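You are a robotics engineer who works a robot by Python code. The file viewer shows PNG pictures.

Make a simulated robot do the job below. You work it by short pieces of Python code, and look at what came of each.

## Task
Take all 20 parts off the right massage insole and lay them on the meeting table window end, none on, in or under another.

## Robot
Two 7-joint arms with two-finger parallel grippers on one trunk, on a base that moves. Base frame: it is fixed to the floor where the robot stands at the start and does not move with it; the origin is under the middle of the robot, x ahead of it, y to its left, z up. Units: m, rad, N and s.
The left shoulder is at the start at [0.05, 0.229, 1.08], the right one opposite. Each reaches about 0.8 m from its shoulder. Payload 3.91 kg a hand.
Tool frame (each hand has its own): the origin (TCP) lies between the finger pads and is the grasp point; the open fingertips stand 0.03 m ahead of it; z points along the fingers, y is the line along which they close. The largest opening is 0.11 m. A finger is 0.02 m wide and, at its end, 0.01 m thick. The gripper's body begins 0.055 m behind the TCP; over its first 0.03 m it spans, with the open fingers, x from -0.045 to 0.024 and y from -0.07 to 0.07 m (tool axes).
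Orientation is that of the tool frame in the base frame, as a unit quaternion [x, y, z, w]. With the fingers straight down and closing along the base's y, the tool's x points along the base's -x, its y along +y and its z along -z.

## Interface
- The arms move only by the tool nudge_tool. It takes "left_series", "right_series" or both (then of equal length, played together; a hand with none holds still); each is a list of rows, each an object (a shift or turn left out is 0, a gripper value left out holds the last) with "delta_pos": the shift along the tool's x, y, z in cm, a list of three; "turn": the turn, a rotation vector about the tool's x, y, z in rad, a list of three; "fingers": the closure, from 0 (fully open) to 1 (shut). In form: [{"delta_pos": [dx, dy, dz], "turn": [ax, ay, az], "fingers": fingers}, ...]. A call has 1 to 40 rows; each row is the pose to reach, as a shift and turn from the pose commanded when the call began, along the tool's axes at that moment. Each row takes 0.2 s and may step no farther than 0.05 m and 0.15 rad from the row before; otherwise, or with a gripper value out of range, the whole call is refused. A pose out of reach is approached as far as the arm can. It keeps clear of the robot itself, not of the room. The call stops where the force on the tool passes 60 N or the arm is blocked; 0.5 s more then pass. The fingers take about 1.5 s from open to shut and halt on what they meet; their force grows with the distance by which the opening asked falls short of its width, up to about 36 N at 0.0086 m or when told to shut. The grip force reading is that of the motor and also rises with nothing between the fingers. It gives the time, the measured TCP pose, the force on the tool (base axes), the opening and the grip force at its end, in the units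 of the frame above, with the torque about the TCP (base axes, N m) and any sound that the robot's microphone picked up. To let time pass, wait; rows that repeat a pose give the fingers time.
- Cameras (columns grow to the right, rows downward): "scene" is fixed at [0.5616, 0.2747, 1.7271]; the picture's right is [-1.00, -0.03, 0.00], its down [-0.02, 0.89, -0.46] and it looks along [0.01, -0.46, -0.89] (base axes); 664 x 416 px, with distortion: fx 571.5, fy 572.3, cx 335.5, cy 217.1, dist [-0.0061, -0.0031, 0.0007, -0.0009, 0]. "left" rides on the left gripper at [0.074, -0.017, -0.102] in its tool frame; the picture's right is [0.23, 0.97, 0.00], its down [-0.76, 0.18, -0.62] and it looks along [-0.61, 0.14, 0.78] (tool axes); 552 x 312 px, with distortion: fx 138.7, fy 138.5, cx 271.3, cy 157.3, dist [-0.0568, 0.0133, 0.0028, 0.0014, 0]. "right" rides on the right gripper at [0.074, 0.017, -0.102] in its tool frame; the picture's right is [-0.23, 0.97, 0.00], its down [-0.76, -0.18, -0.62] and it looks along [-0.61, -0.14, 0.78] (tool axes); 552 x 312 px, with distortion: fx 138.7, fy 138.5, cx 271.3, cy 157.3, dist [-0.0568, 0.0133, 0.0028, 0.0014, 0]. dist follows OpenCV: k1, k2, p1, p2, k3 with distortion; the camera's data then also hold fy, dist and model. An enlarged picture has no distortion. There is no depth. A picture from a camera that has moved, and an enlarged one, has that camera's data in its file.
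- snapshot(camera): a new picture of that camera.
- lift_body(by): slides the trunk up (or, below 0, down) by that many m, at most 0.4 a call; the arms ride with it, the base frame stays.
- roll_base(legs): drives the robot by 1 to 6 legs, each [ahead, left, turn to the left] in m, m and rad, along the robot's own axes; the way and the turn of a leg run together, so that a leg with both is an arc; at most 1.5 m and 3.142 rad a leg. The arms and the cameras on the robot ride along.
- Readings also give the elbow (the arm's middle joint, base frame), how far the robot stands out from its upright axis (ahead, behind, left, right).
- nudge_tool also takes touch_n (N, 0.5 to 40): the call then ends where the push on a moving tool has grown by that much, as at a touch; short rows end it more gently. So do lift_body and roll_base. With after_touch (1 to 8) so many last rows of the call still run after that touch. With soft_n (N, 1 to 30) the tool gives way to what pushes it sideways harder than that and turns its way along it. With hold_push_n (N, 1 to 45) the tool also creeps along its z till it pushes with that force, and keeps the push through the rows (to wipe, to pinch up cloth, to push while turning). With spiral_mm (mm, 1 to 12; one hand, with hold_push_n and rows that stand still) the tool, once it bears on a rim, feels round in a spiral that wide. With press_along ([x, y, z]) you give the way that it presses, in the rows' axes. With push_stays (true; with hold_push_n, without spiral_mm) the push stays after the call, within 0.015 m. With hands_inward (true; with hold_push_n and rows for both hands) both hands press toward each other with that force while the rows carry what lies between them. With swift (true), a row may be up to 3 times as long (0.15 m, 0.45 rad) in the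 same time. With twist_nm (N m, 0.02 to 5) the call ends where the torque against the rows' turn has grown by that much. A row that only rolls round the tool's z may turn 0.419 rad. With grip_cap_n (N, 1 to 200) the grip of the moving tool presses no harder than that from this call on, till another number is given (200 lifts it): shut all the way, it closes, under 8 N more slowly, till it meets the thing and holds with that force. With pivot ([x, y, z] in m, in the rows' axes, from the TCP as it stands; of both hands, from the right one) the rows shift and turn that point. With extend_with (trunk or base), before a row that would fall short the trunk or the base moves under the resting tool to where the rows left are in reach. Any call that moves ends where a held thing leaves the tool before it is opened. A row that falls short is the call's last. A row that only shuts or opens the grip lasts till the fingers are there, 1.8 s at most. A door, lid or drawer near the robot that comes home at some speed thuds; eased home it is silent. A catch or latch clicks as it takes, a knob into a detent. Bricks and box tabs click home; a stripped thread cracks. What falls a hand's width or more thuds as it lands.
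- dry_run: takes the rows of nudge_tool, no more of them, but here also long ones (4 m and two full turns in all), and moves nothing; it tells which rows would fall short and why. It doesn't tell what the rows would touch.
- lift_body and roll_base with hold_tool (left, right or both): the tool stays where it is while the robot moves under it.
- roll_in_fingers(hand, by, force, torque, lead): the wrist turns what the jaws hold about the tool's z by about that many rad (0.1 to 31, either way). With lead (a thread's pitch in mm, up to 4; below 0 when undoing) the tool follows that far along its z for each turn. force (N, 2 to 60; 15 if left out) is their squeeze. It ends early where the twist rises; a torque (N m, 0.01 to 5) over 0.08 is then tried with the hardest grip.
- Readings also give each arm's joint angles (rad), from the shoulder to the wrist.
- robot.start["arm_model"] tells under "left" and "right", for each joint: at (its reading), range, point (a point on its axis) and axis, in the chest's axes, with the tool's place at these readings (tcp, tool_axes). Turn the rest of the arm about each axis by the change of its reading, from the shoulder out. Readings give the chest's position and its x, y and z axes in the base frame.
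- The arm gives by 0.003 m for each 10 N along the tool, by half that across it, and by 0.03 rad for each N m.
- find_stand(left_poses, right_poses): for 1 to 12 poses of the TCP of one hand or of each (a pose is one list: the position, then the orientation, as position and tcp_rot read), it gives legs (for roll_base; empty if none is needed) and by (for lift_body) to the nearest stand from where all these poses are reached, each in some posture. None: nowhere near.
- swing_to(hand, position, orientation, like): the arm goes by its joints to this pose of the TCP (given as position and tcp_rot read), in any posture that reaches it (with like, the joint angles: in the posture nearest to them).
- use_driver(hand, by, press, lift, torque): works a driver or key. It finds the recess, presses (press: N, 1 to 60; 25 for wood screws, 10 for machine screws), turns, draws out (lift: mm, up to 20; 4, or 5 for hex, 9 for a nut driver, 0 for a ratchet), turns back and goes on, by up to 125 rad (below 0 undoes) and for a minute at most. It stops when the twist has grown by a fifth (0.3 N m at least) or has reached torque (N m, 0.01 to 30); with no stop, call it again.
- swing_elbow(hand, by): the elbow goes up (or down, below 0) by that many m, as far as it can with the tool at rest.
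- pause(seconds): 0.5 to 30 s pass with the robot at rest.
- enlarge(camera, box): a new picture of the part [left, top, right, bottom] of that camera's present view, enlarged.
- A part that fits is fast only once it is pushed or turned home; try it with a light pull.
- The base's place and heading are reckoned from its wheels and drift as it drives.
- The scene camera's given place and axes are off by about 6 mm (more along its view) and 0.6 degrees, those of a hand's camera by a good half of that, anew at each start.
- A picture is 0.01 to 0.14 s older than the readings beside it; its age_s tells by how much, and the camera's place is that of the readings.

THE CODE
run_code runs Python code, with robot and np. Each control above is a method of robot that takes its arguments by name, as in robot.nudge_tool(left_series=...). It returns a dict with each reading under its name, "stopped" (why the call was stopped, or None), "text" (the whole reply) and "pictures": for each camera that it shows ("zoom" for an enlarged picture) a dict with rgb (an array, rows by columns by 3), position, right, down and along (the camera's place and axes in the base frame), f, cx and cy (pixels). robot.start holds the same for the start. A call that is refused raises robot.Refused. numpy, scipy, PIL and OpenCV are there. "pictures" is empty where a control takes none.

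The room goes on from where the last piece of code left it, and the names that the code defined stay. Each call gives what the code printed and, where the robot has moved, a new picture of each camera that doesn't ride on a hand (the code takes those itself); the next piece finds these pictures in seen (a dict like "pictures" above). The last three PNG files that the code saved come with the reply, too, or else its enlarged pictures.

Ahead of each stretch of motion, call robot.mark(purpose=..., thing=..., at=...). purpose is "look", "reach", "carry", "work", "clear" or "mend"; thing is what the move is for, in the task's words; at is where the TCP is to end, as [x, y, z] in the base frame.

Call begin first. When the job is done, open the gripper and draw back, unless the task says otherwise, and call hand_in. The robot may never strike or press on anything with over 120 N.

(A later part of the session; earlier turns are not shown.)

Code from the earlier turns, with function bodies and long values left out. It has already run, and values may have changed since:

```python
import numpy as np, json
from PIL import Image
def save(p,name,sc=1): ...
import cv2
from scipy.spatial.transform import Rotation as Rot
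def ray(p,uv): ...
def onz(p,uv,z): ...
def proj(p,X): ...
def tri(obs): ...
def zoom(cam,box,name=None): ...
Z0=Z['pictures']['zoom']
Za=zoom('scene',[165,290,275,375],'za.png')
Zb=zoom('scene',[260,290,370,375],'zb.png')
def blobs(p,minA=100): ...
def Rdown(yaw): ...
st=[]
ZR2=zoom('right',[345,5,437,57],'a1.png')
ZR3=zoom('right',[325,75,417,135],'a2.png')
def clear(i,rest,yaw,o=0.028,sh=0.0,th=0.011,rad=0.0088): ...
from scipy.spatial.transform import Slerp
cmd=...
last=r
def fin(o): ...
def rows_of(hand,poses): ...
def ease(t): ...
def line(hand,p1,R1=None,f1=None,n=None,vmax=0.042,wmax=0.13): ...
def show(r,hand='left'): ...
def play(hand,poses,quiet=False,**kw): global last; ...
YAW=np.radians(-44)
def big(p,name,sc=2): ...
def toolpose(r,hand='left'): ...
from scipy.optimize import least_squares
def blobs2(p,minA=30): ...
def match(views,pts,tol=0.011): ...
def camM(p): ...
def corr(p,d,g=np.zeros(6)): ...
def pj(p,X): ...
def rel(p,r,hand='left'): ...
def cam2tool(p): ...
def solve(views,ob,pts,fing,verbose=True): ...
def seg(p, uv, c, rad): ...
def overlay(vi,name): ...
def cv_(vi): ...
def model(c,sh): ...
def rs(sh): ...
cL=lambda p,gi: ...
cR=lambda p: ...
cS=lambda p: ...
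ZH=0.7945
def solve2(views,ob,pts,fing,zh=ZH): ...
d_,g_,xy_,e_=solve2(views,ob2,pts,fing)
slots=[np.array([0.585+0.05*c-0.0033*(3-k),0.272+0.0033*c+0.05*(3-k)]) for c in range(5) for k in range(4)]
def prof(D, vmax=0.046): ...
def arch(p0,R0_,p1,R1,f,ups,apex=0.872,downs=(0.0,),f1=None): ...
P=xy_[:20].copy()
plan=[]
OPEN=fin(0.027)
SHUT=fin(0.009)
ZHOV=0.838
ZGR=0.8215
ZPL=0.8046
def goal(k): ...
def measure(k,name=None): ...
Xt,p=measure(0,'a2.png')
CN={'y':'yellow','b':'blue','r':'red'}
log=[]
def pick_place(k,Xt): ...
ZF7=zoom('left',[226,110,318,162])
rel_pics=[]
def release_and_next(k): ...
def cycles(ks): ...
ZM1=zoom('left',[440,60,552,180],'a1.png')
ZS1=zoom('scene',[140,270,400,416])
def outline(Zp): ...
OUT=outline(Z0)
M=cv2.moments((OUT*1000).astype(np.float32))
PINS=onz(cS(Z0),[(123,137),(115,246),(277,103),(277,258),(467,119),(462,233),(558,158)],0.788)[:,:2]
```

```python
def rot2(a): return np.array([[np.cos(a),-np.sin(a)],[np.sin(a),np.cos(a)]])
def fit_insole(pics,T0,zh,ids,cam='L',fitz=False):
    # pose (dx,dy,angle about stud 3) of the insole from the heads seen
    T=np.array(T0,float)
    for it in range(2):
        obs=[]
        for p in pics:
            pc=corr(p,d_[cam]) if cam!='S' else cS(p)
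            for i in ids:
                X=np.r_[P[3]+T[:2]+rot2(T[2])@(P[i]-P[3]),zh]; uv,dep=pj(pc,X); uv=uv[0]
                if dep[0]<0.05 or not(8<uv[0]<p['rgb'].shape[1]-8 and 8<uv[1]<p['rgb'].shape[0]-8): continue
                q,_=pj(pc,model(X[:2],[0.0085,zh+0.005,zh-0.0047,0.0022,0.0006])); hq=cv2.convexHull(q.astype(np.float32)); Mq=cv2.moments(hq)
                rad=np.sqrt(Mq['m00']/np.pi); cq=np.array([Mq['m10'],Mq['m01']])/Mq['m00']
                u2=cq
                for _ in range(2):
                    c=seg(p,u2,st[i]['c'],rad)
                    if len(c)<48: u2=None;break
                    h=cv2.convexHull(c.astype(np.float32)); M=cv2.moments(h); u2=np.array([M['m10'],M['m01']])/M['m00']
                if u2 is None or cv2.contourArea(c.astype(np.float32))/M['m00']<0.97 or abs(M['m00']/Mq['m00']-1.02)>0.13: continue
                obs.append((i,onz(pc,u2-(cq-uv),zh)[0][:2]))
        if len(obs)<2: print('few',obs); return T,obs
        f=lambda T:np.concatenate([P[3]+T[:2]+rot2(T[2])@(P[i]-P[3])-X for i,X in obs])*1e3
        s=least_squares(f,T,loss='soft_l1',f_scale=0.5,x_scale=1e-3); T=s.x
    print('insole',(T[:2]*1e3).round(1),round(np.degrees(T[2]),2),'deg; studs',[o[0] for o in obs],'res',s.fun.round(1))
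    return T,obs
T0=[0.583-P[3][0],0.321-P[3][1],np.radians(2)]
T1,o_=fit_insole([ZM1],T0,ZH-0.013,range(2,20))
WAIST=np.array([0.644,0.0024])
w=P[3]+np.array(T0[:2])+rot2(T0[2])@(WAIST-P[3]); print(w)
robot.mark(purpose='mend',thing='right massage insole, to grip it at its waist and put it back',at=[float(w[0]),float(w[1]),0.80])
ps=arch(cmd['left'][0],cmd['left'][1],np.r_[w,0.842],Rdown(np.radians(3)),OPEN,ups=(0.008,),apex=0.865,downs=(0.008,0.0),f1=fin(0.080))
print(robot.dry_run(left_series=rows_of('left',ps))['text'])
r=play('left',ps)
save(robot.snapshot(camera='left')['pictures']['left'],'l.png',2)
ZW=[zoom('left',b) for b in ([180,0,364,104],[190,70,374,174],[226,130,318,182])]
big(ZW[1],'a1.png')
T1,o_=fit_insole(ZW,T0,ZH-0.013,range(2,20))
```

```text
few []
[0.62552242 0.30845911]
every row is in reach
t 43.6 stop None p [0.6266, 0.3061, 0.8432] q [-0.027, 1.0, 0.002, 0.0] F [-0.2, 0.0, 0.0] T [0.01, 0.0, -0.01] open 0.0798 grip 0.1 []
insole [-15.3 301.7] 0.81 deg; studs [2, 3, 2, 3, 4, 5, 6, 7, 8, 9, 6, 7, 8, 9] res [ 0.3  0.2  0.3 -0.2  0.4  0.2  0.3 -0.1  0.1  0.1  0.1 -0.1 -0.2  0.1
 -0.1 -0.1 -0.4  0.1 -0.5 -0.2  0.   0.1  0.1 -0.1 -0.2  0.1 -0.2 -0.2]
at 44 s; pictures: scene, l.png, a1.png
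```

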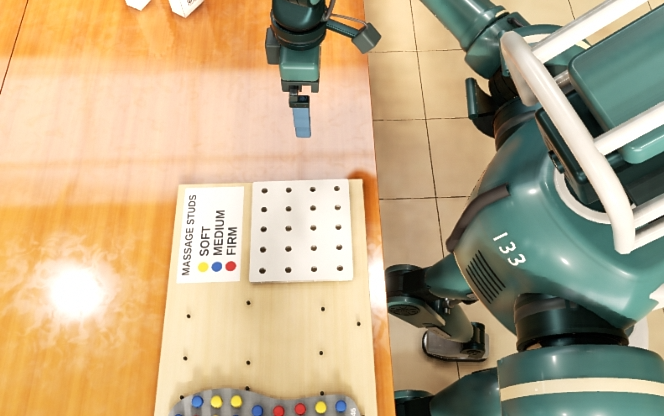

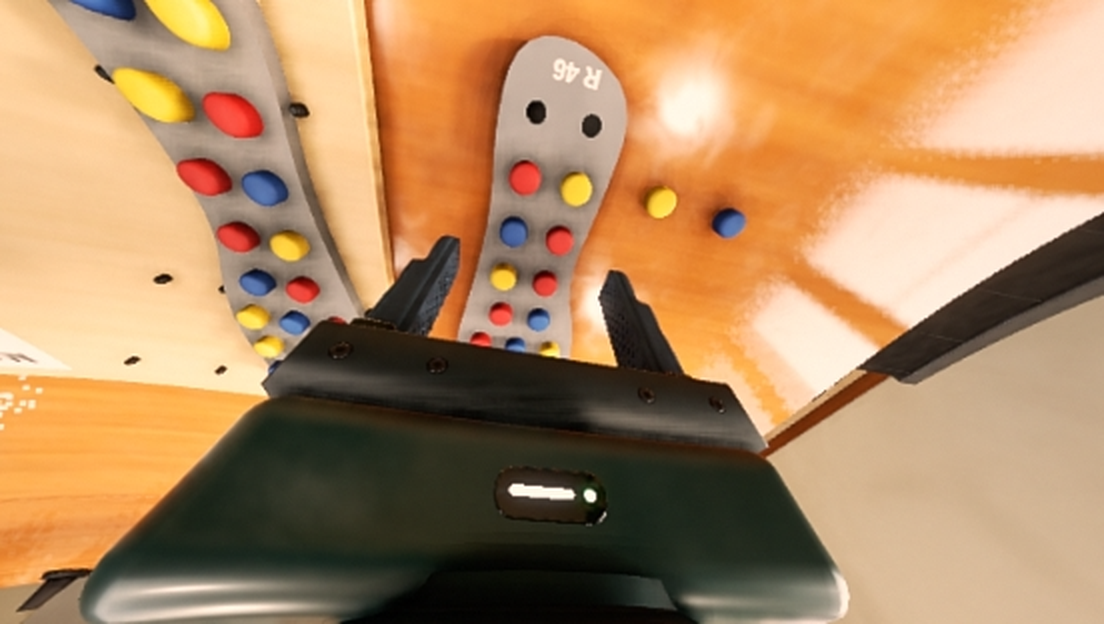

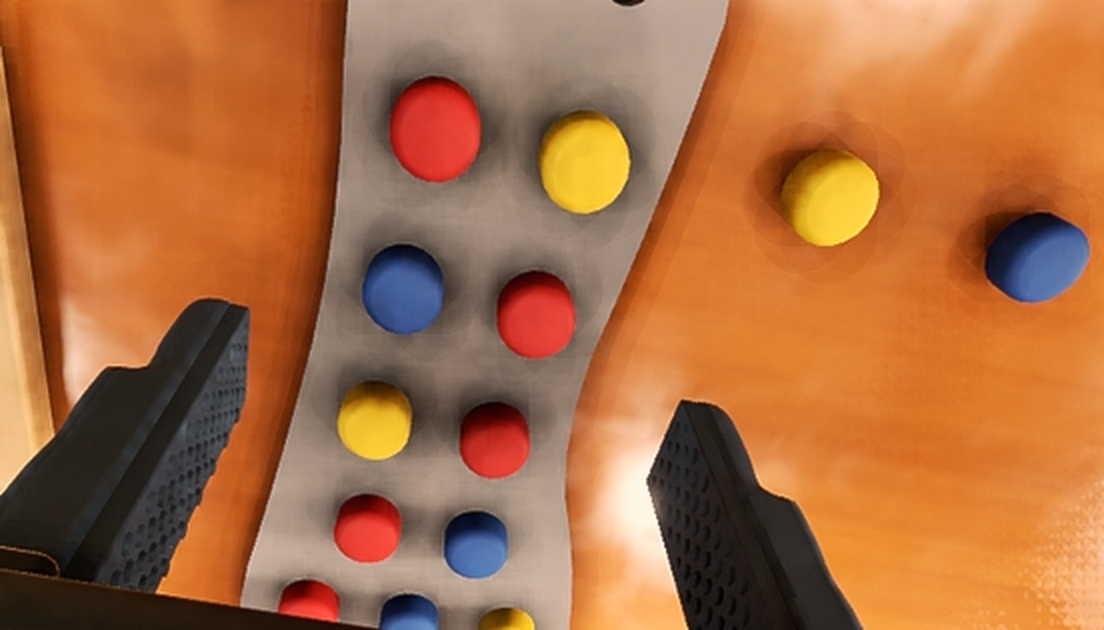

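```python
pc=corr(ZW[1],d_['L'])
hsv=cv2.cvtColor(ZW[1]['rgb'],cv2.COLOR_RGB2HSV).astype(int)
t,Rt=cam2tool(ZW[1])
for row in range(60,290,15):
    g_s=np.where(hsv[row,100:400,1]<70)[0]+100
    g_s=g_s[(hsv[row,g_s,2]>110)&(hsv[row,g_s,2]<225)]
    runs=np.split(g_s,np.where(np.diff(g_s)>60)[0]+1); g_s=max(runs,key=len)
    a,b=onz(pc,[(g_s.min()-.5,row),(g_s.max()+.5,row)],0.777)
    print(row,a[:2].round(4),b[:2].round(4))
print(t,cmd['left'][0],Rot.from_matrix(Rt@Rot.from_quat([0,1,0,0]).as_matrix().T).as_euler('xyz',degrees=True))
```

```text
60 [0.5776 0.3246] [0.5744 0.3357]
75 [0.5978 0.2723] [0.5956 0.2803]
90 [0.6036 0.2724] [0.5859 0.3357]
105 [0.6095 0.273 ] [0.5919 0.3357]
120 [0.6158 0.2731] [0.5983 0.3357]
135 [0.6224 0.2733] [0.605  0.3356]
150 [0.6295 0.273 ] [0.6121 0.3352]
165 [0.6369 0.2728] [0.6196 0.3347]
180 [0.6446 0.2725] [0.6274 0.3342]
195 [0.639  0.3217] [0.6353 0.3351]
210 [0.6618 0.2705] [0.659  0.2803]
225 [0.671  0.2696] [0.6457 0.3607]
240 [0.6808 0.2687] [0.655  0.3614]
255 [0.6912 0.2673] [0.6635 0.3673]
270 [0.7021 0.2662] [0.6725 0.3735]
285 [0.7139 0.2646] [0.682  0.3801]
[0.62647784 0.30499796 0.84253518] [0.62552242 0.30845911 0.842     ] [ 0.15924268 -0.0703406   2.98550866]
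at 44 s; pictures: none, as the robot has not moved
```

```python
p0=cmd['left'][0].copy(); xy=p0[:2]+[0.0022,-0.0014]; Rw=Rdown(np.radians(0.8)); f=fin(0.074)
ps=[(np.r_[p0[:2]+(xy-p0[:2])*u,z],Rw,f) for u,z in ((0.5,0.836),(1,0.824),(1,0.812),(1,0.804),(1,0.8005))]
r=play('left',ps); assert abs(r['left_ft_force'][2])<3
p0=cmd['left'][0].copy()
r=play('left',[(p0,Rw,1.0)]); rG=r
ZG=[zoom('left',b) for b in ([180,0,364,104],[190,70,374,174])]
Tg,o_=fit_insole(ZG,T1,ZH-0.013,range(2,20))
robot.mark(purpose='mend',thing='right massage insole, back between its pins on the board',at=[0.644,0.002,0.8135])
r=play('left',[(p0+[0,0,dz],Rw,1.0) for dz in (0.003,0.010,0.022,0.034,0.040)])
ZG2=[zoom('left',b) for b in ([180,0,364,104],[190,70,374,174])]
Image.fromarray(np.vstack([np.hstack([z['rgb'] for z in ZG]),np.hstack([z['rgb'] for z in ZG2])])).save('a1.png')
save(robot.snapshot(camera='left')['pictures']['left'],'l.png',2)
```

```text
t 45.0 stop None p [0.6276, 0.3069, 0.8005] q [-0.009, 1.0, 0.003, 0.0] F [-1.3, -0.3, 0.1] T [0.01, -0.02, 0.0] open 0.0735 grip 0.0 []
t 46.1 stop None p [0.6274, 0.3069, 0.8005] q [-0.009, 1.0, 0.001, -0.001] F [-1.1, 0.8, -0.8] T [0.01, 0.02, 0.03] open 0.0636 grip 35.6 []
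insole [-15.2 303.9] 0.25 deg; studs [2, 3, 4, 5, 6, 7] res [ 0.4  0.2  0.3 -0.1  0.   0.1 -0.  -0.2 -0.4  0.1 -0.3 -0.1]
t 47.4 stop None p [0.6266, 0.3056, 0.8401] q [-0.008, 1.0, 0.001, -0.002] F [0.5, 0.3, -1.4] T [0.0, 0.06, 0.01] open 0.0636 grip 36.0 []
at 47 s; pictures: scene, a1.png, l.png
```

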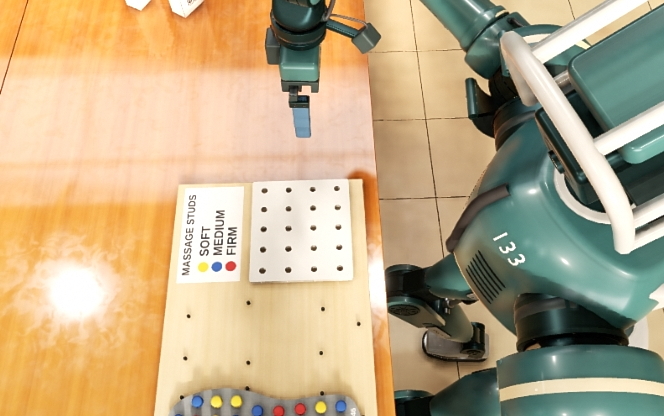

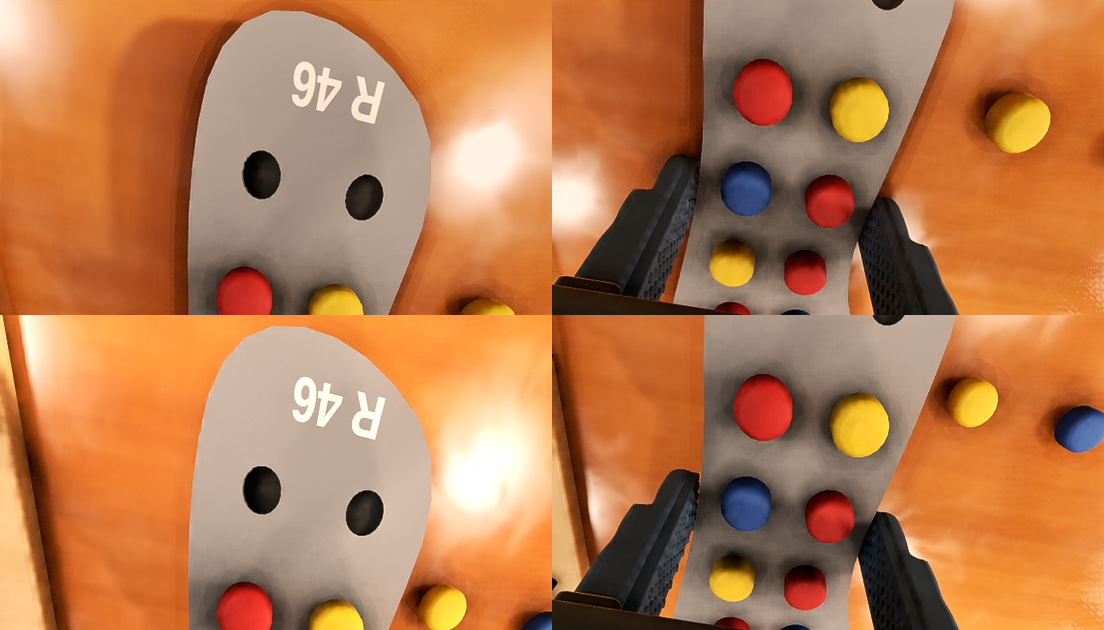

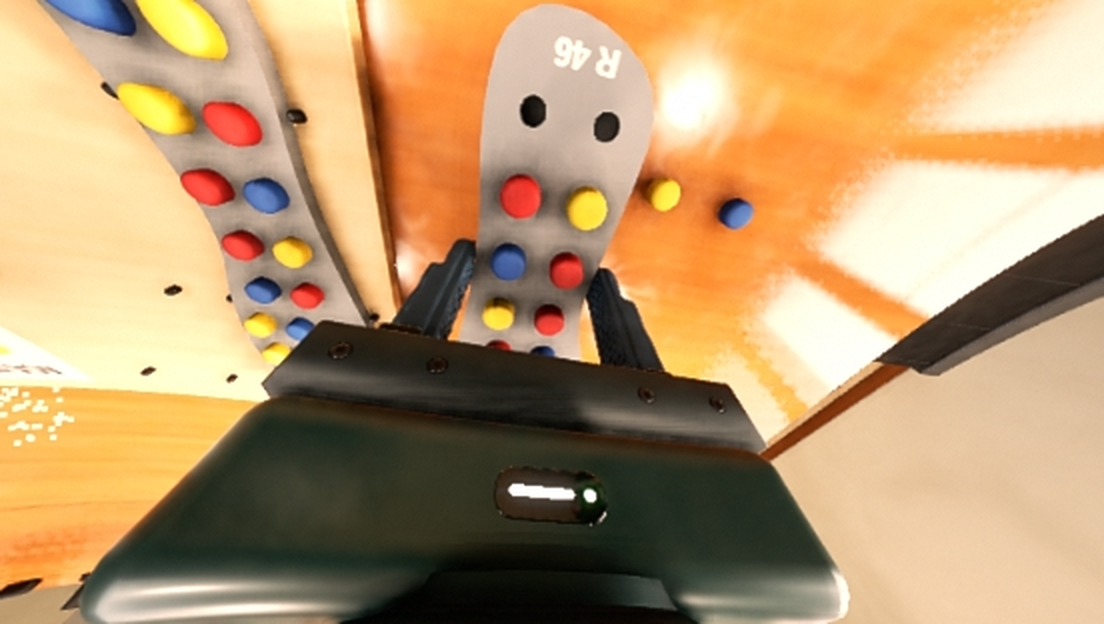

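```python
Rn=Rdown(np.radians(0.55))
ps=arch(cmd['left'][0],Rw,[0.6428,0.0030,0.828],Rn,1.0,ups=(0.008,),apex=0.862,downs=(0.016,0.005,0.0))
r=play('left',ps); rN=r
ZN=[zoom('left',b) for b in ([180,0,364,104],[190,70,374,174])]
ZS2=zoom('scene',[165,290,275,375]); RN=zoom('right',[335,5,437,140])
zh=ZH-0.013+(r['left_position'][2]-0.8005); print(zh)
Tn,o_=fit_insole(ZN,[0,0,0],zh,range(2,20))
Ts,o_=fit_insole([ZS2],[0,0,0],zh,range(8,20),cam='S')
Image.fromarray(np.hstack([z['rgb'] for z in ZN])).save('a1.png')
Image.fromarray(np.vstack([Za['rgb'],ZS2['rgb']])).save('a2.png'); big(RN,'a3.png')
```

```text
t 50.2 stop None p [0.6427, 0.002, 0.8283] q [-0.004, 1.0, -0.001, 0.001] F [0.0, -0.9, -1.2] T [-0.01, 0.11, 0.01] open 0.0635 grip 35.5 []
0.8093
insole [2.2 0.6] -0.35 deg; studs [2, 3, 4, 5, 6, 7] res [ 0.7  0.2  0.7 -0.2 -0.   0.3  0.1 -0.4 -0.9  0.3 -0.7 -0.2]
insole [-1.4 -0. ] -0.43 deg; studs [9, 10, 11, 12, 13, 14, 15, 16, 17, 18, 19] res [ 0.1 -0.1  0.   0.   0.1 -0.2 -0.   0.1 -0.   0.2 -0.   0.1  0.1 -0.2
 -0.1  0.1 -0.   0.1 -0.  -0.2 -0.1 -0. ]
at 50 s; pictures: scene, a1.png, a2.png, a3.png
```

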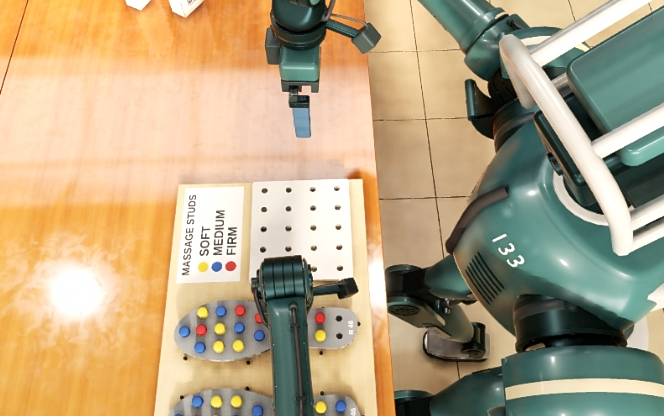

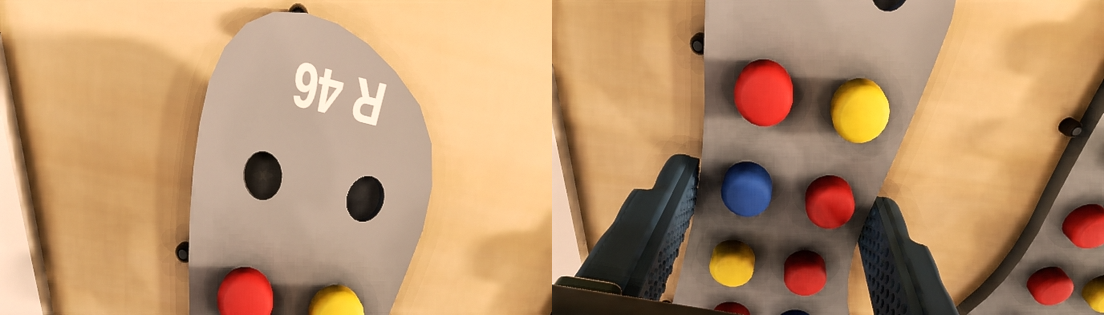

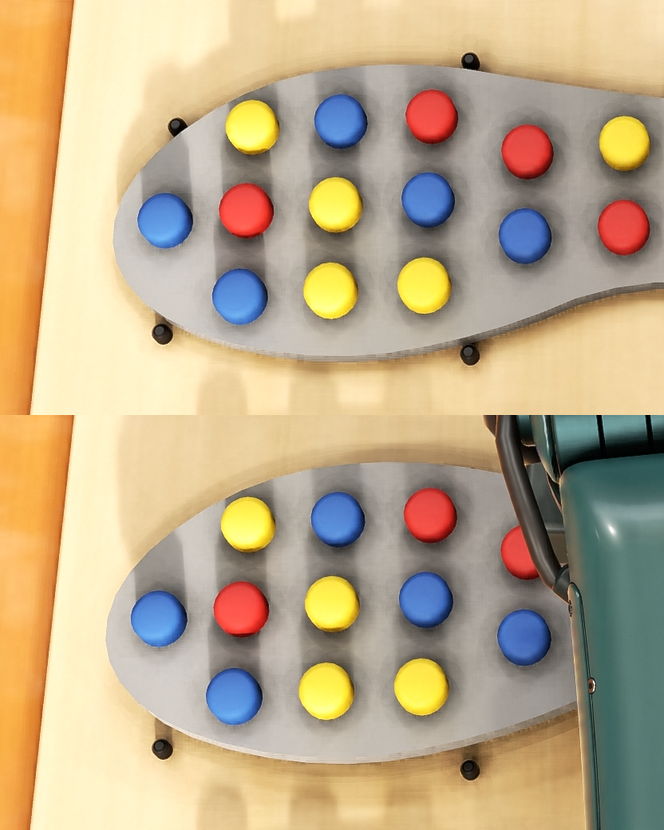

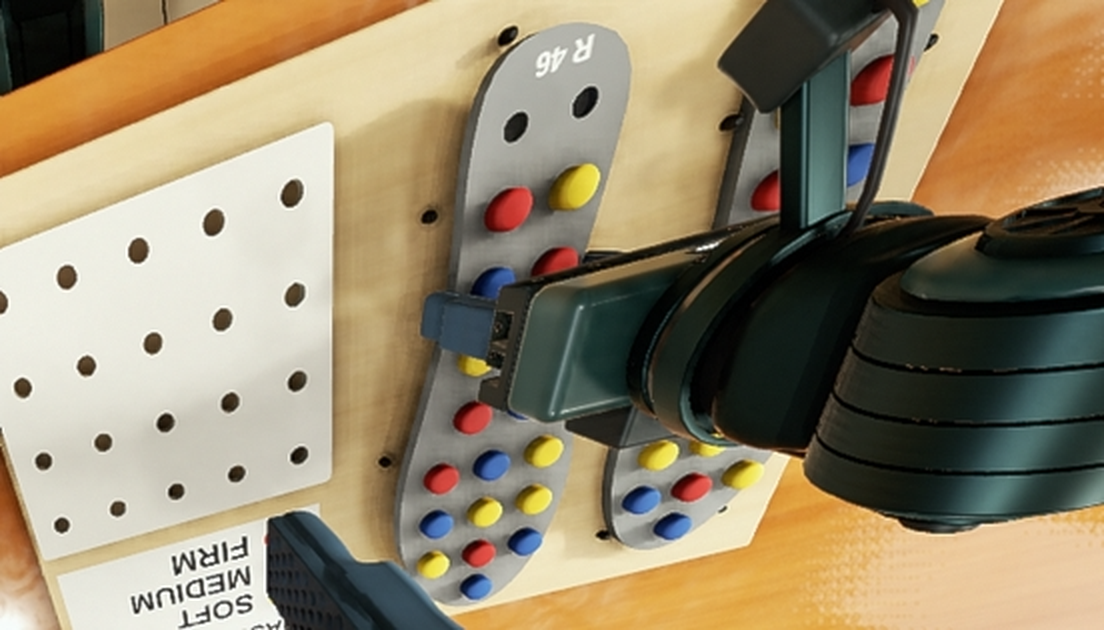

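```python
def head_obs(p,pc,Xs,cols):
    out=[]
    for j,(X,col) in enumerate(zip(Xs,cols)):
        uv,dep=pj(pc,X); uv=uv[0]
        if dep[0]<0.05 or not(8<uv[0]<p['rgb'].shape[1]-8 and 8<uv[1]<p['rgb'].shape[0]-8): continue
        q,_=pj(pc,model(X[:2],[0.0085,X[2]+0.005,X[2]-0.0047,0.0022,0.0006])); Mq=cv2.moments(cv2.convexHull(q.astype(np.float32)))
        rad=np.sqrt(Mq['m00']/np.pi); cq=np.array([Mq['m10'],Mq['m01']])/Mq['m00']; u2=cq
        for _ in range(2):
            c=seg(p,u2,col,rad)
            if len(c)<48: u2=None;break
            M=cv2.moments(cv2.convexHull(c.astype(np.float32))); u2=np.array([M['m10'],M['m01']])/M['m00']
        if u2 is None or cv2.contourArea(c.astype(np.float32))/M['m00']<0.97 or abs(M['m00']/Mq['m00']-1.05)>0.14: continue
        out.append((j,u2-(cq-uv)))
    return out
C0=np.array([0.644,0.0024,ZH])
def pose6(picsets,x0,ids):
    X0=np.c_[P,np.full(20,ZH)][ids]; cols=[st[i]['c'] for i in ids]
    W=lambda x: Rot.from_rotvec(x[3:6]).apply(X0-C0)+C0+x[:3]
    obs=[(k,pc,head_obs(p,pc,W(np.array(x0)),cols)) for k,p,pc in picsets]
    def f(x):
        out=[]; Xw=W(x)
        for k,pc,os in obs:
            if not os: continue
            off={'L':x[6:9],'R':x[9:12],'S':np.zeros(3)}[k]
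            uv,dep=pj(pc,Xw[[o[0] for o in os]]-off); out.append(((uv-np.array([o[1] for o in os]))*dep[:,None]/pc['f']).ravel()/0.0002)
        out.append(x[6:]/0.0008); return np.concatenate(out)
    s=least_squares(f,np.r_[x0,np.zeros(6)],x_scale=1e-3,loss='soft_l1')
    print([(k,len(os)) for k,_,os in obs],'shift mm',(s.x[:3]*1e3).round(1),'rot deg',np.degrees(s.x[3:6]).round(2),'cam off',(s.x[6:]*1e3).round(1),'rms',np.std(s.fun).round(2))
    return s.x
ZS3=zoom('scene',[260,290,370,375]); RN2=zoom('right',[325,75,417,135]); RN3=zoom('right',[345,10,437,70])
xs=pose6([('L',ZN[1],corr(ZN[1],d_['L'])),('S',ZS2,cS(ZS2)),('S',ZS3,cS(ZS3)),('R',RN2,cR(RN2)),('R',RN3,cR(RN3))],[0,0,0.015,0,0,0],list(range(2,20)))
print('check on the first pictures'); _=pose6([('S',Za,cS(Za)),('S',Zb,cS(Zb)),('R',ZR2,cR(ZR2)),('R',ZR3,cR(ZR3))],[0,0,0,0,0,0],list(range(2,20)))
print(RN2['position'],ZR3['position'],RN2['along'],ZR3['along'])
```

```text
[('L', 6), ('S', 11), ('S', 3), ('R', 11), ('R', 2)] shift mm [-1.9  0.2 16.5] rot deg [-0.42 -0.1  -0.45] cam off [-2.6  0.1 -0.8 -0.2 -0.2  0.3] rms 0.5
check on the first pictures
[('S', 14), ('S', 8), ('R', 2), ('R', 13)] shift mm [-0.  -0.1  0.1] rot deg [-0.02  0.05  0.01] cam off [ 0.   0.  -0.  -0.3 -0.3  0.3] rms 0.28
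[ 0.5536 -0.2401  1.1931] [ 0.5532 -0.2401  1.193 ] [ 0.6072 -0.1418 -0.7817] [ 0.607  -0.1416 -0.7819]
at 50 s; pictures: 117_zoom.png, 118_zoom.png, 119_zoom.png
```

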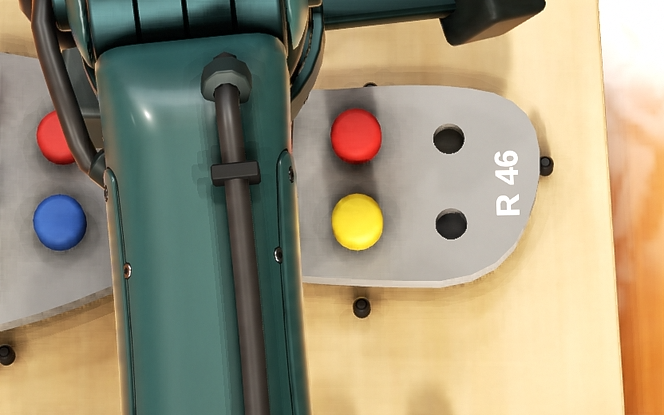

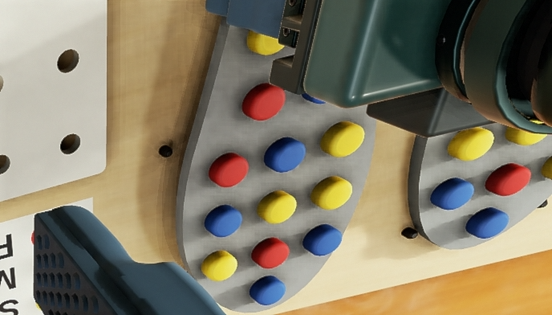

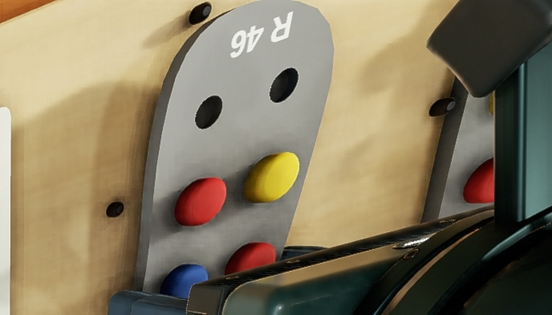

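```python
p0=cmd['left'][0].copy(); xy=p0[:2]+[0.0019,-0.0002]; Rn2=Rdown(np.radians(1.0))
zs=[0.826,0.8235,0.821,0.8185,0.816,0.8142,0.8128,0.8116,0.8104,0.8092]
r=play('left',[(np.r_[xy,z],Rn2,1.0) for z in zs],touch_n=4.0)
if r['stopped']: cmd['left'][0][:2]=xy
ZS2=zoom('scene',[165,290,275,375]);ZS3=zoom('scene',[260,290,370,375]); RN2=zoom('right',[325,75,417,135]); RN3=zoom('right',[345,10,437,70])
xs=pose6([('S',ZS2,cS(ZS2)),('S',ZS3,cS(ZS3)),('R',RN2,cR(RN2)),('R',RN3,cR(RN3))],[0,0,max(0,r['left_position'][2]-0.8118),0,0,0],list(range(2,20)))
Image.fromarray(np.hstack([ZS2['rgb'],ZS3['rgb']])).save('a1.png');Image.fromarray(np.vstack([RN3['rgb'],RN2['rgb']])).save('a2.png')
```

```text
t 52.9 stop stopped in row 10 (left hand): the force on the tool changed by as much as was asked; the commanded pose now lies on the row's line, as far along as the tool got p [0.6456, 0.0019, 0.812] q [-0.009, 1.0, 0.0, 0.001] F [0.0, 0.7, 0.5] T [0.07, 0.06, -0.01] open 0.0635 grip 35.4 []
[('S', 11), ('S', 3), ('R', 11), ('R', 2)] shift mm [ 0.8 -0.3  0.3] rot deg [-0.24  0.02  0.  ] cam off [-0.   0.  -0.  -0.2 -0.2  0.2] rms 0.4
at 53 s; pictures: scene, a1.png, a2.png
```

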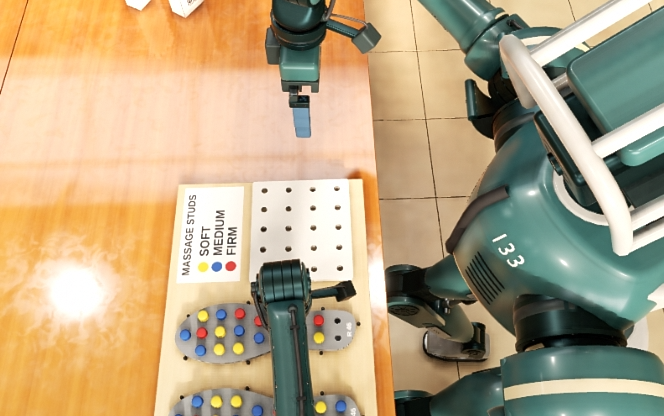

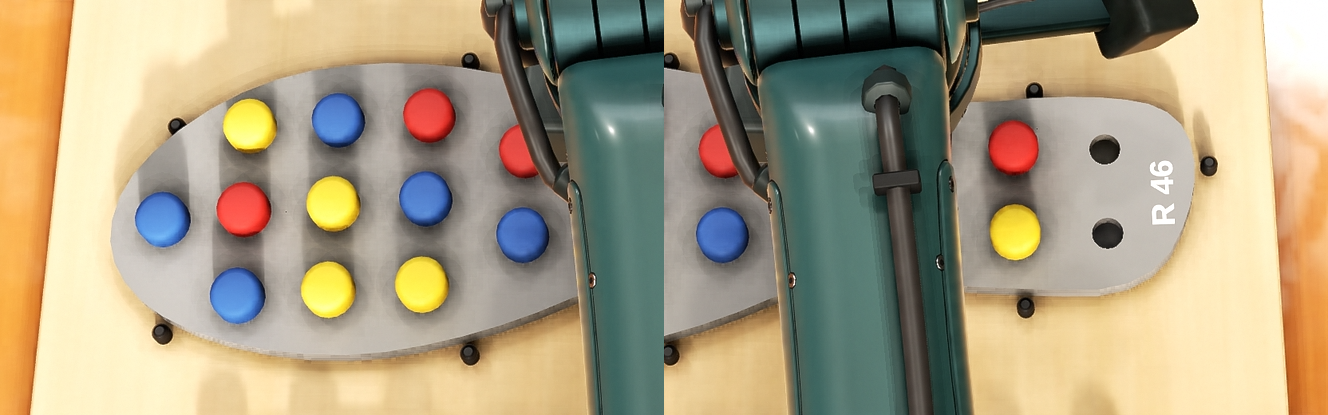

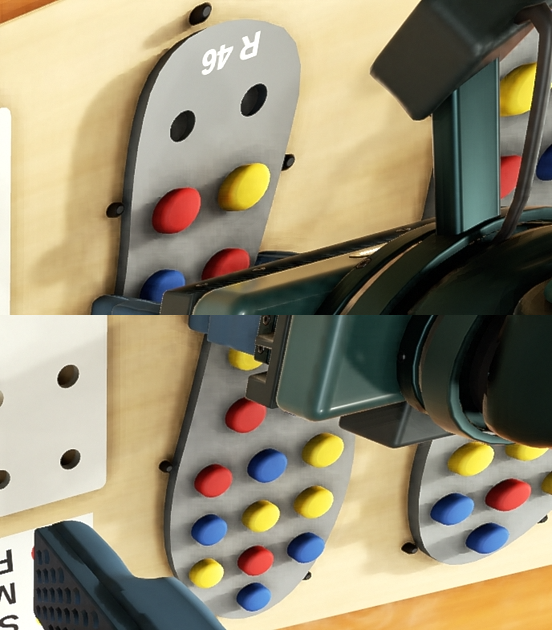

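```python
P=P+np.array([0.0008,-0.0003])
from scipy.spatial import cKDTree
def boxpts(lo,hi,step=0.006):
    ax=[np.linspace(a,b,max(2,int(np.ceil((b-a)/step))+1)) for a,b in zip(lo,hi)]
    G=np.array(np.meshgrid(*ax)).reshape(3,-1).T
    k=np.any(np.isclose(G,lo)|np.isclose(G,hi),axis=1); return G[k]
def hand_pts(o,side):
    L_=[]
    for s_ in (-1,1):
        for (z0,z1,th) in ((0.01,0.03,0.011),(-0.04,0.01,0.019),(-0.055,-0.04,0.025)):
            a,b=sorted([s_*o/2,s_*(o/2+th)]); L_.append(boxpts([-0.01,a,z0],[0.01,b,z1]))
    nf=sum(len(x) for x in L_)
    L_.append(boxpts([-0.024,-0.07,-0.125],[0.024,0.07,-0.055]))
    L_.append(boxpts([-0.047,-0.03,-0.13],[-0.024,0.03,-0.07]))
    L_.append(np.array([[0.043*np.cos(a),0.043*np.sin(a),z] for a in np.linspace(0,6.28,40) for z in np.arange(-0.24,-0.11,0.007)]))
    L_.append(boxpts([0.06,side*0.019-0.026,-0.145],[0.115,side*0.019+0.026,-0.09]))
    L_.append(boxpts([0.03,-0.012,-0.15],[0.07,0.012,-0.12]))
    return np.concatenate(L_),nf
HL,_=hand_pts(0.027,-1); HR,nfR=hand_pts(0.0,1)
def hold_pose(H,theta,phi,roll):
    # fingers lean by theta, the wrist lies towards azimuth phi; roll 0: camera on the upper side
    u=np.array([np.cos(phi),np.sin(phi),0]); z=-(np.sin(theta)*u+np.cos(theta)*np.array([0,0,1]))
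    x=-np.cos(theta)*u+np.sin(theta)*np.array([0,0,1]); Rm=Rot.from_matrix(np.c_[x,np.cross(z,x),z])*Rot.from_rotvec([0,0,roll])
    tip=np.array([[a*0.01,b*0.008,0.03] for a in(-1,1) for b in(-1,1)]); w=Rm.apply(tip); low=w[w[:,2]<w[:,2].min()+1e-4].mean(0)
    return np.array(H)-low,Rm
def test(H,theta,phi,roll,ks):
    t,Rm=hold_pose(H,theta,phi,roll); W=Rm.apply(HR)+t; tr=cKDTree(W); m=[]
    for k in ks:
        g,Rk=goal(k); m.append(min(tr.query(Rk.apply(HL)+np.r_[g,z])[0].min() for z in (ZGR,0.85)))
    wr=t-0.19*Rm.apply([0,0,1])
    return np.round(np.array(m)*1e3).astype(int),round(W[nfR:,2].min(),3),round(np.linalg.norm(wr-[0.31,-0.29,1.08]),3)
print([p[0] for p in plan])
for nm,H,ks,phis in (('A',np.r_[P[14],0.7995],range(1,9),(-60,-75,-90)),('B',[0.615,0.002,0.79],[5,6,7,8,9,10,11],(-105,-120,-135,-150))):
    for th in (30,40):
        for phi in phis:
            for roll in (0,180):
                print(nm,th,phi,roll,*test(H,np.radians(th),np.radians(phi),np.radians(roll),ks))
```

```text
[0, 3, 2, 5, 4, 7, 6, 9, 8, 11, 10, 12, 15, 14, 13, 18, 17, 16, 19]
A 30 -60 0 [67 55 34 26  4  2  2  1] 0.866 0.555
A 30 -60 180 [68 55 45 26 22  2  2  1] 0.851 0.555
A 30 -75 0 [51 41 26  9  5  1  0  1] 0.866 0.529
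A 30 -75 180 [51 41 26  9  5  1  1  0] 0.851 0.529
A 30 -90 0 [40 35 10  3  1  1  1  1] 0.866 0.504
A 30 -90 180 [40 35 10  3  1  1  1  1] 0.851 0.504
A 40 -60 0 [83 68 54 40 32 14  4  1] 0.852 0.564
A 40 -60 180 [83 68 60 40 37 14 14  1] 0.824 0.564
A 40 -75 0 [63 49 40 21 18  1  2  1] 0.852 0.529
A 40 -75 180 [63 49 40 21 18  1  5  1] 0.824 0.529
A 40 -90 0 [46 35 21  4  2  1  1  1] 0.852 0.496
A 40 -90 180 [46 35 21  4  2  1  1  1] 0.824 0.496
B 30 -105 0 [0 0 0 0 4 0 0] 0.857 0.353
B 30 -105 180 [ 0  0  1  1 15  2  1] 0.841 0.353
B 30 -120 0 [0 0 1 0 1 2 0] 0.857 0.34
B 30 -120 180 [ 1  0  2  1 30 13  2] 0.841 0.34
B 30 -135 0 [2 1 1 1 2 1 1] 0.857 0.335
B 30 -135 180 [ 2  1  6  1 38 31  2] 0.841 0.335
B 30 -150 0 [1 0 1 0 2 1 1] 0.857 0.338
B 30 -150 180 [ 1  1 13  1 45 32  2] 0.841 0.338
B 40 -105 0 [0 0 0 1 4 7 0] 0.843 0.336
B 40 -105 180 [ 1  0  1  1 28  8 10] 0.814 0.336
B 40 -120 0 [ 0  1  1  1  8 14  1] 0.843 0.318
B 40 -120 180 [ 1  1 14  1 48 28 15] 0.814 0.318
B 40 -135 0 [ 1  1  0  1 18 12  1] 0.843 0.311
B 40 -135 180 [ 3  1 25  1 57 46 16] 0.814 0.311
B 40 -150 0 [ 1  0  2  1 26 14  0] 0.843 0.316
B 40 -150 180 [ 2  0 33  2 65 51 17] 0.814 0.316
at 53 s; pictures: none, as the robot has not moved
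```

```python
HLs=HL[::2]
def plan_phase(H,th,phi,roll,todo,rest,yaws,y0,verbose=True):
    t,Rm=hold_pose(H,np.radians(th),np.radians(phi),np.radians(roll)); tr=cKDTree(Rm.apply(HR)+t)
    rest=list(rest); todo=list(todo); out=[]; hcs={}
    while todo:
        best=None
        for i in todo:
            if P[i][0]>min(P[j][0] for j in todo)+0.02: continue
            for yd in yaws:
                for sh in (-0.0025,0,0.0025):
                    fc=clear(i,rest,np.radians(yd),o=0.027,sh=sh,rad=0.0085)
                    if fc<0.002: continue
                    if (i,yd) not in hcs:
                        Wl=Rdown(np.radians(yd)).apply(HLs)
                        hcs[i,yd]=min(tr.query(Wl+np.r_[P[i],z],distance_upper_bound=0.06)[0].min() for z in (ZGR,0.85))
                    hc=min(hcs[i,yd],0.06)
                    sc=min(fc/0.0065,1)+min(hc/0.045,1)-0.002*abs(yd-y0)-30*abs(sh)
                    if best is None or sc>best[0]: best=(sc,i,yd,sh,fc,hc)
        _,i,yd,sh,fc,hc=best; out.append((i,np.radians(yd),sh)); todo.remove(i); rest.remove(i)
        if verbose: print(f'({i}: {yd}, {sh*1e3:.1f}, f{fc*1e3:.1f}, h{hc*1e3:.0f})',end=' ')
    print(); return out
allr=list(range(2,20))
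for Hn,phi,todo in ((14,-60,[2,3,4,5,6,7]),(14,-50,[2,3,4,5,6,7]),(17,-70,[2,3,4,5,6,7,8,9])):
    print('A',Hn,phi); plan_phase(np.r_[P[Hn],0.7995],40,phi,180,todo,allr,range(-90,0,2),-44)
for hx,phi in ((0.60,-150),(0.60,-135),(0.585,-150)):
    for yaws,y0 in ((range(-90,10,2),-44),(range(-160,-60,2),-110)):
        print('B',hx,phi); plan_phase([hx,0.002,0.79],40,phi,180,range(8,20),range(8,20),yaws,y0)
```

```text
A 14 -60
(3: -46, 2.5, f5.9, h60) (2: -38, 0.0, f6.6, h60) (5: -48, 2.5, f6.3, h58) (4: -26, 0.0, f7.2, h44) (7: -44, 2.5, f4.9, h36) (6: -34, 0.0, f6.5, h18) 
A 14 -50
(3: -46, 2.5, f5.9, h60) (2: -38, 0.0, f6.6, h60) (5: -48, 2.5, f6.3, h60) (4: -40, 0.0, f6.9, h53) (7: -44, 2.5, f4.9, h44) (6: -34, 0.0, f6.5, h29) 
A 17 -70
(3: -46, 2.5, f5.9, h60) (2: -38, 0.0, f6.6, h60) (5: -48, 2.5, f6.3, h60) (4: -40, 0.0, f6.9, h51) (7: -44, 2.5, f4.9, h42) (6: -22, 0.0, f10.0, h29) (9: -58, 0.0, f3.3, h24) (8: -18, 0.0, f6.6, h4) 
B 0.6 -150
(9: -60, 0.0, f3.3, h46) (8: -66, 0.0, f3.3, h36) (11: -42, 2.5, f4.5, h60) (10: -42, 2.5, f4.6, h60) (12: -38, 2.5, f6.7, h43) (15: -42, 2.5, f4.2, h60) (14: -42, 2.5, f4.3, h60) (13: -26, 0.0, f7.0, h54) (18: -58, 0.0, f6.8, h60) (16: -56, 0.0, f6.4, h60) (17: -12, 0.0, f6.8, h60) (19: -44, 0.0, f1000.0, h60) 
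B 0.6 -150
(9: -62, 0.0, f3.3, h47) (8: -154, 0.0, f6.8, h59) (12: -128, -2.5, f5.0, h60) (10: -128, -2.5, f5.1, h60) (11: -140, 0.0, f6.8, h60) (13: -130, -2.5, f5.0, h60) (14: -130, -2.5, f4.8, h60) (15: -142, 0.0, f6.7, h60) (16: -110, 0.0, f8.0, h60) (18: -90, 0.0, f6.7, h60) (17: -150, 0.0, f6.6, h60) (19: -110, 0.0, f1000.0, h60) 
B 0.6 -135
(9: -60, 0.0, f3.3, h38) (8: -24, 2.5, f6.7, h7) (11: -42, 2.5, f4.5, h60) (10: -42, 2.5, f4.6, h57) (12: -38, 2.5, f6.7, h43) (15: -42, 2.5, f4.2, h60) (14: -42, 2.5, f4.3, h60) (13: -26, 0.0, f7.0, h46) (18: -58, 0.0, f6.8, h60) (16: -56, 0.0, f6.4, h60) (17: -12, 0.0, f6.8, h60) (19: -44, 0.0, f1000.0, h60) 
B 0.6 -135
(9: -110, 0.0, f2.5, h53) (8: -154, 0.0, f6.8, h49) (12: -128, -2.5, f5.0, h60) (10: -128, -2.5, f5.1, h60) (11: -140, 0.0, f6.8, h60) (13: -130, -2.5, f5.0, h60) (14: -130, -2.5, f4.8, h60) (15: -142, 0.0, f6.7, h60) (16: -110, 0.0, f8.0, h60) (18: -90, 0.0, f6.7, h60) (17: -150, 0.0, f6.6, h60) (19: -110, 0.0, f1000.0, h60) 
B 0.585 -150
(8: -60, 0.0, f3.4, h49) (9: -24, 2.5, f6.7, h27) (11: -42, 2.5, f4.5, h60) (10: -42, 2.5, f4.6, h60) (12: -30, 0.0, f6.9, h44) (15: -42, 2.5, f4.2, h60) (14: -42, 2.5, f4.3, h60) (13: -26, 0.0, f7.0, h60) (18: -58, 0.0, f6.8, h60) (16: -56, 0.0, f6.4, h60) (17: -12, 0.0, f6.8, h60) (19: -44, 0.0, f1000.0, h60) 
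B 0.585 -150
(8: -62, 0.0, f3.4, h49) (9: -154, 0.0, f6.8, h60) (12: -128, -2.5, f5.0, h60) (10: -128, -2.5, f5.1, h60) (11: -140, 0.0, f6.8, h60) (13: -130, -2.5, f5.0, h60) (14: -130, -2.5, f4.8, h60) (15: -142, 0.0, f6.7, h60) (16: -110, 0.0, f8.0, h60) (18: -90, 0.0, f6.7, h60) (17: -150, 0.0, f6.6, h60) (19: -110, 0.0, f1000.0, h60)
at 53 s; pictures: none, as the robot has not moved
```

```python
def dry(lp,rp):
    return robot.dry_run(left_series=rows_of('left',lp),right_series=rows_of('right',rp))['text']
cmd['right'][0]=np.array(last['right_position'])
HA=np.r_[P[14],0.7995]; HB=np.array([0.602,0.002,0.79])
def lp(i,yd,z): return (np.r_[P[i],z],Rdown(np.radians(yd)),OPEN)
for th,phi,roll in ((40,-50,180),(40,-60,180),(40,-50,0),(40,-60,0)):
    t,Rm=hold_pose(HA,np.radians(th),np.radians(phi),np.radians(roll))
    lps=[lp(3,-46,0.85),lp(3,-46,0.84),lp(3,-46,ZGR),lp(4,-40,ZGR),lp(7,-44,ZGR),lp(6,-34,ZGR),lp(6,-34,0.86)]
    mid=Slerp([0,1],Rot.concatenate([cmd['right'][1],Rm]))(0.5)
    rps=[((cmd['right'][0]+t)/2+[0,0,0.02],mid,1.0),(t+[0,0,0.03],Rm,1.0)]+[(t,Rm,1.0)]*5
    print(th,phi,roll,t.round(3),(cmd['right'][1].inv()*Rm).magnitude().round(2),dry(lps,rps))
```

```text
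Traceback (most recent call last):
  File "code38", line 12, in <module>
    print(th,phi,roll,t.round(3),(cmd['right'][1].inv()*Rm).magnitude().round(2),dry(lps,rps))
                                 ^^^^^^^^^^^^^^^^^^^^^^^^^^^^^^^^^^^^^^^^^^^^
AttributeError: 'float' object has no attribute 'round'
at 53 s; pictures: none, as the robot has not moved
```

```python
for th,phi,roll in ((40,-50,180),(40,-60,180),(40,-50,0),(40,-60,0)):
    t,Rm=hold_pose(HA,np.radians(th),np.radians(phi),np.radians(roll))
    lps=[lp(3,-46,0.85),lp(3,-46,0.84),lp(3,-46,ZGR),lp(4,-40,ZGR),lp(7,-44,ZGR),lp(6,-34,ZGR),lp(6,-34,0.86)]
    mid=Slerp([0,1],Rot.concatenate([cmd['right'][1],Rm]))(0.5)
    rps=[((cmd['right'][0]+t)/2+[0,0,0.02],mid,1.0),(t+[0,0,0.03],Rm,1.0)]+[(t,Rm,1.0)]*5
    print(th,phi,roll,t.round(3),round((cmd['right'][1].inv()*Rm).magnitude(),2),dry(lps,rps))
```

```text
40 -50 180 [0.772 0.002 0.829] 2.33 right hand would fall short: row 1, 2, 3, 4, 5, 6, 7 (row 1: joint 7 at its end (1 is at the shoulder); short by 0.005 m and 0.035 rad; another posture of the arm reaches the last pose; with extend_with the robot looks for a place from which the rows are in reach)
40 -60 180 [0.771 0.001 0.829] 2.16 right hand would fall short: row 2, 3, 4, 5, 6, 7 (row 2: joint 7 at its end (1 is at the shoulder); short by 0.181 m and 1.012 rad; another posture of the arm reaches the last pose; with extend_with the robot looks for a place from which the rows are in reach)
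40 -50 0 [0.772 0.002 0.829] 1.1 every row is in reach
40 -60 0 [0.771 0.001 0.829] 1.24 every row is in reach
at 53 s; pictures: scene
```

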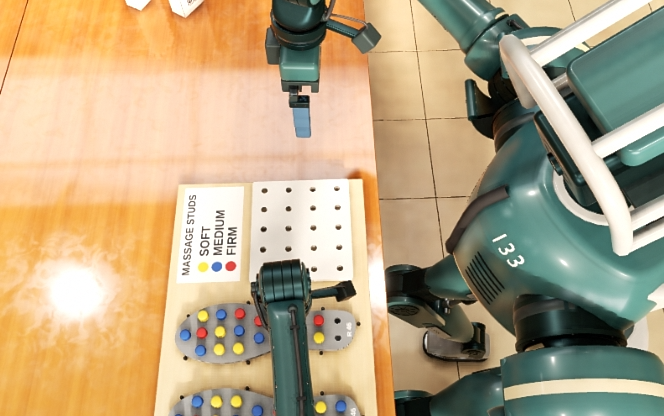

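```python
for th,phi in ((40,-50),(48,-50),(48,-55),(45,-40)):
    print(th,phi); pa=plan_phase(HA,th,phi,0,[2,3,4,5,6,7],allr,range(-90,0,2),-44)
    t,Rm=hold_pose(HA,np.radians(th),np.radians(phi),0)
    W=Rm.apply(HR)+t; print('lowest body point',W[nfR:,2].min().round(3),'wrist',np.linalg.norm(t-0.19*Rm.apply([0,0,1])-[0.31,-0.29,1.08]).round(3))
    lps=[lp(3,-46,0.85)]+[(np.r_[P[i],ZGR],Rdown(y),OPEN) for i,y,_ in pa]+[lp(6,-34,0.86)]
    mid=Slerp([0,1],Rot.concatenate([cmd['right'][1],Rm]))(0.5)
    rps=[((cmd['right'][0]+t)/2+[0,0,0.02],mid,1.0),(t+[0,0,0.03],Rm,1.0)]+[(t,Rm,1.0)]*6
    print(dry(lps,rps))
for th,phi in ((40,-150),(38,-145)):
    t,Rm=hold_pose(HB,np.radians(th),np.radians(phi),np.pi)
    pb=plan_phase(HB,th,phi,np.pi*0+180,range(8,20),range(8,20),range(-90,10,2),-44)
    W=Rm.apply(HR)+t; print('lowest',W[W[:,2]<0.83][nfR//4:].min(0).round(3),W[nfR:][W[nfR:,2].argmin()].round(3))
    lps=[(np.r_[P[9],0.86],Rdown(-1.0),OPEN)]+[(np.r_[P[i],ZGR],Rdown(y),OPEN) for i,y,_ in pb]
    rps=[(t+[0,0,0.05],Rm,1.0)]+[(t,Rm,1.0)]*12
    print(dry(lps,rps))
```

```text
40 -50
(3: -46, 2.5, f5.9, h60) (2: -38, 0.0, f6.6, h60) (5: -48, 2.5, f6.3, h51) (4: -40, 0.0, f6.9, h48) (7: -44, 2.5, f4.9, h30) (6: -28, 0.0, f8.6, h29) 
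lowest body point 0.852 wrist 0.586
every row is in reach
48 -50
(3: -46, 2.5, f5.9, h60) (2: -38, 0.0, f6.6, h60) (5: -48, 2.5, f6.3, h60) (4: -40, 0.0, f6.9, h60) (7: -44, 2.5, f4.9, h41) (6: -34, 0.0, f6.5, h41) 
lowest body point 0.839 wrist 0.598
every row is in reach
48 -55
(3: -46, 2.5, f5.9, h60) (2: -38, 0.0, f6.6, h60) (5: -48, 2.5, f6.3, h60) (4: -40, 0.0, f6.9, h59) (7: -44, 2.5, f4.9, h40) (6: -34, 0.0, f6.5, h35) 
lowest body point 0.839 wrist 0.585
every row is in reach
45 -40
(3: -46, 2.5, f5.9, h60) (2: -38, 0.0, f6.6, h60) (5: -48, 2.5, f6.3, h60) (4: -40, 0.0, f6.9, h60) (7: -44, 2.5, f4.9, h36) (6: -32, 0.0, f7.2, h38) 
lowest body point 0.844 wrist 0.616
right hand would fall short: row 3, 4, 5, 6, 7, 8 (row 3: the arm is stretched; short by 0.021 m and 0.0 rad; the last pose is in reach with the trunk moved by -0.05 m; with extend_with the robot looks for a place from which the rows are in reach)
(9: -60, 0.0, f3.3, h45) (8: -64, 0.0, f3.3, h34) (11: -42, 2.5, f4.5, h60) (10: -42, 2.5, f4.6, h60) (12: -38, 2.5, f6.7, h41) (15: -42, 2.5, f4.2, h60) (14: -42, 2.5, f4.3, h60) (13: -26, 0.0, f7.0, h52) (18: -58, 0.0, f6.8, h60) (16: -56, 0.0, f6.4, h60) (17: -12, 0.0, f6.8, h60) (19: -44, 0.0, f1000.0, h60) 
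lowest [ 0.434 -0.088  0.79 ] [ 0.469 -0.083  0.814]
every row is in reach
(9: -60, 0.0, f3.3, h38) (8: -64, 0.0, f3.3, h27) (11: -42, 2.5, f4.5, h60) (10: -42, 2.5, f4.6, h59) (12: -38, 2.5, f6.7, h38) (15: -42, 2.5, f4.2, h60) (14: -42, 2.5, f4.3, h60) (13: -26, 0.0, f7.0, h46) (18: -58, 0.0, f6.8, h60) (16: -56, 0.0, f6.4, h60) (17: -12, 0.0, f6.8, h60) (19: -44, 0.0, f1000.0, h60) 
lowest [ 0.442 -0.097  0.79 ] [ 0.478 -0.094  0.82 ]
every row is in reach
at 53 s; pictures: scene
```

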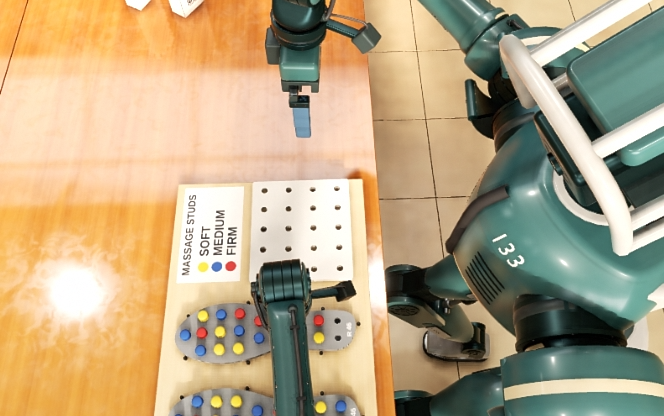

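```python
TH,PH=np.radians(46),np.radians(-56)
tA,RA_=hold_pose(HA,TH,PH,0)
pa=plan_phase(HA,46,-56,0,[2,3,4,5,6,7],allr,range(-90,0,2),-44)
plan=[plan[0]]+pa
def play2(lps,rps,**kw):
    global last
    r=robot.nudge_tool(left_series=rows_of('left',lps),right_series=rows_of('right',rps),**kw); last=r
    for h,ps in (('left',lps),('right',rps)):
        cmd[h]=[np.array(r[h+'_position']) if r['stopped'] else np.array(ps[-1][0],float),ps[-1][1],ps[-1][2]]; show(r,h)
    return r
def bez(p0,c,p1,R0_,R1,f,n,rfrac=0.85):
    rv=(R0_.inv()*R1).as_rotvec(); out=[]
    w=np.array([min(1,(k+0.6)/2.4,(n-k-0.5)/3.2) for k in range(n)]); us=np.cumsum(w)/w.sum()
    for u in us: out.append(((1-u)**2*np.array(p0)+2*u*(1-u)*np.array(c)+u*u*np.array(p1),R0_*Rot.from_rotvec(rv*min(1,u/rfrac)),f))
    return out
def steps(hand,ps):
    q=[cmd[hand]]+list(ps); return round(max(np.linalg.norm(a[0]-b[0]) for a,b in zip(q,q[1:])),3),round(max((a[1].inv()*b[1]).magnitude() for a,b in zip(q,q[1:])),3)
def gap(lps,rps,o=0.05):
    Hl,_=hand_pts(o,-1); return [int(1e3*cKDTree(b[1].apply(HR)+b[0]).query(a[1].apply(Hl[::2])+a[0])[0].min()) for a,b in zip(lps,rps)]
p0=cmd['left'][0].copy(); R0_=cmd['left'][1]; g,Rk=goal(1); fo=fin(0.074)
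N=13
lps=[(p0+[0,0,dz],R0_,fo) for dz in (0.005,0.016,0.029)]
lps+=bez(lps[-1][0],np.r_[(p0[:2]+g)/2,0.862],np.r_[g,ZHOV],R0_,Rk,OPEN,N-3,rfrac=1)
rps=bez(cmd['right'][0],[0.76,-0.12,0.94],tA+[0,0,0.012],cmd['right'][1],RA_,1.0,N,rfrac=1)
print(steps('left',lps),steps('right',rps),gap(lps,rps),dry(lps,rps))
```

```text
(3: -46, 2.5, f5.9, h60) (2: -38, 0.0, f6.6, h60) (5: -48, 2.5, f6.3, h60) (4: -40, 0.0, f6.9, h55) (7: -44, 2.5, f4.9, h37) (6: -34, 0.0, f6.5, h31) 
(np.float64(0.013), 0.112) (np.float64(0.044), 0.12) [163, 135, 102, 88, 60, 44, 51, 64, 74, 88, 95, 100, 98] every row is in reach
at 53 s; pictures: scene
```

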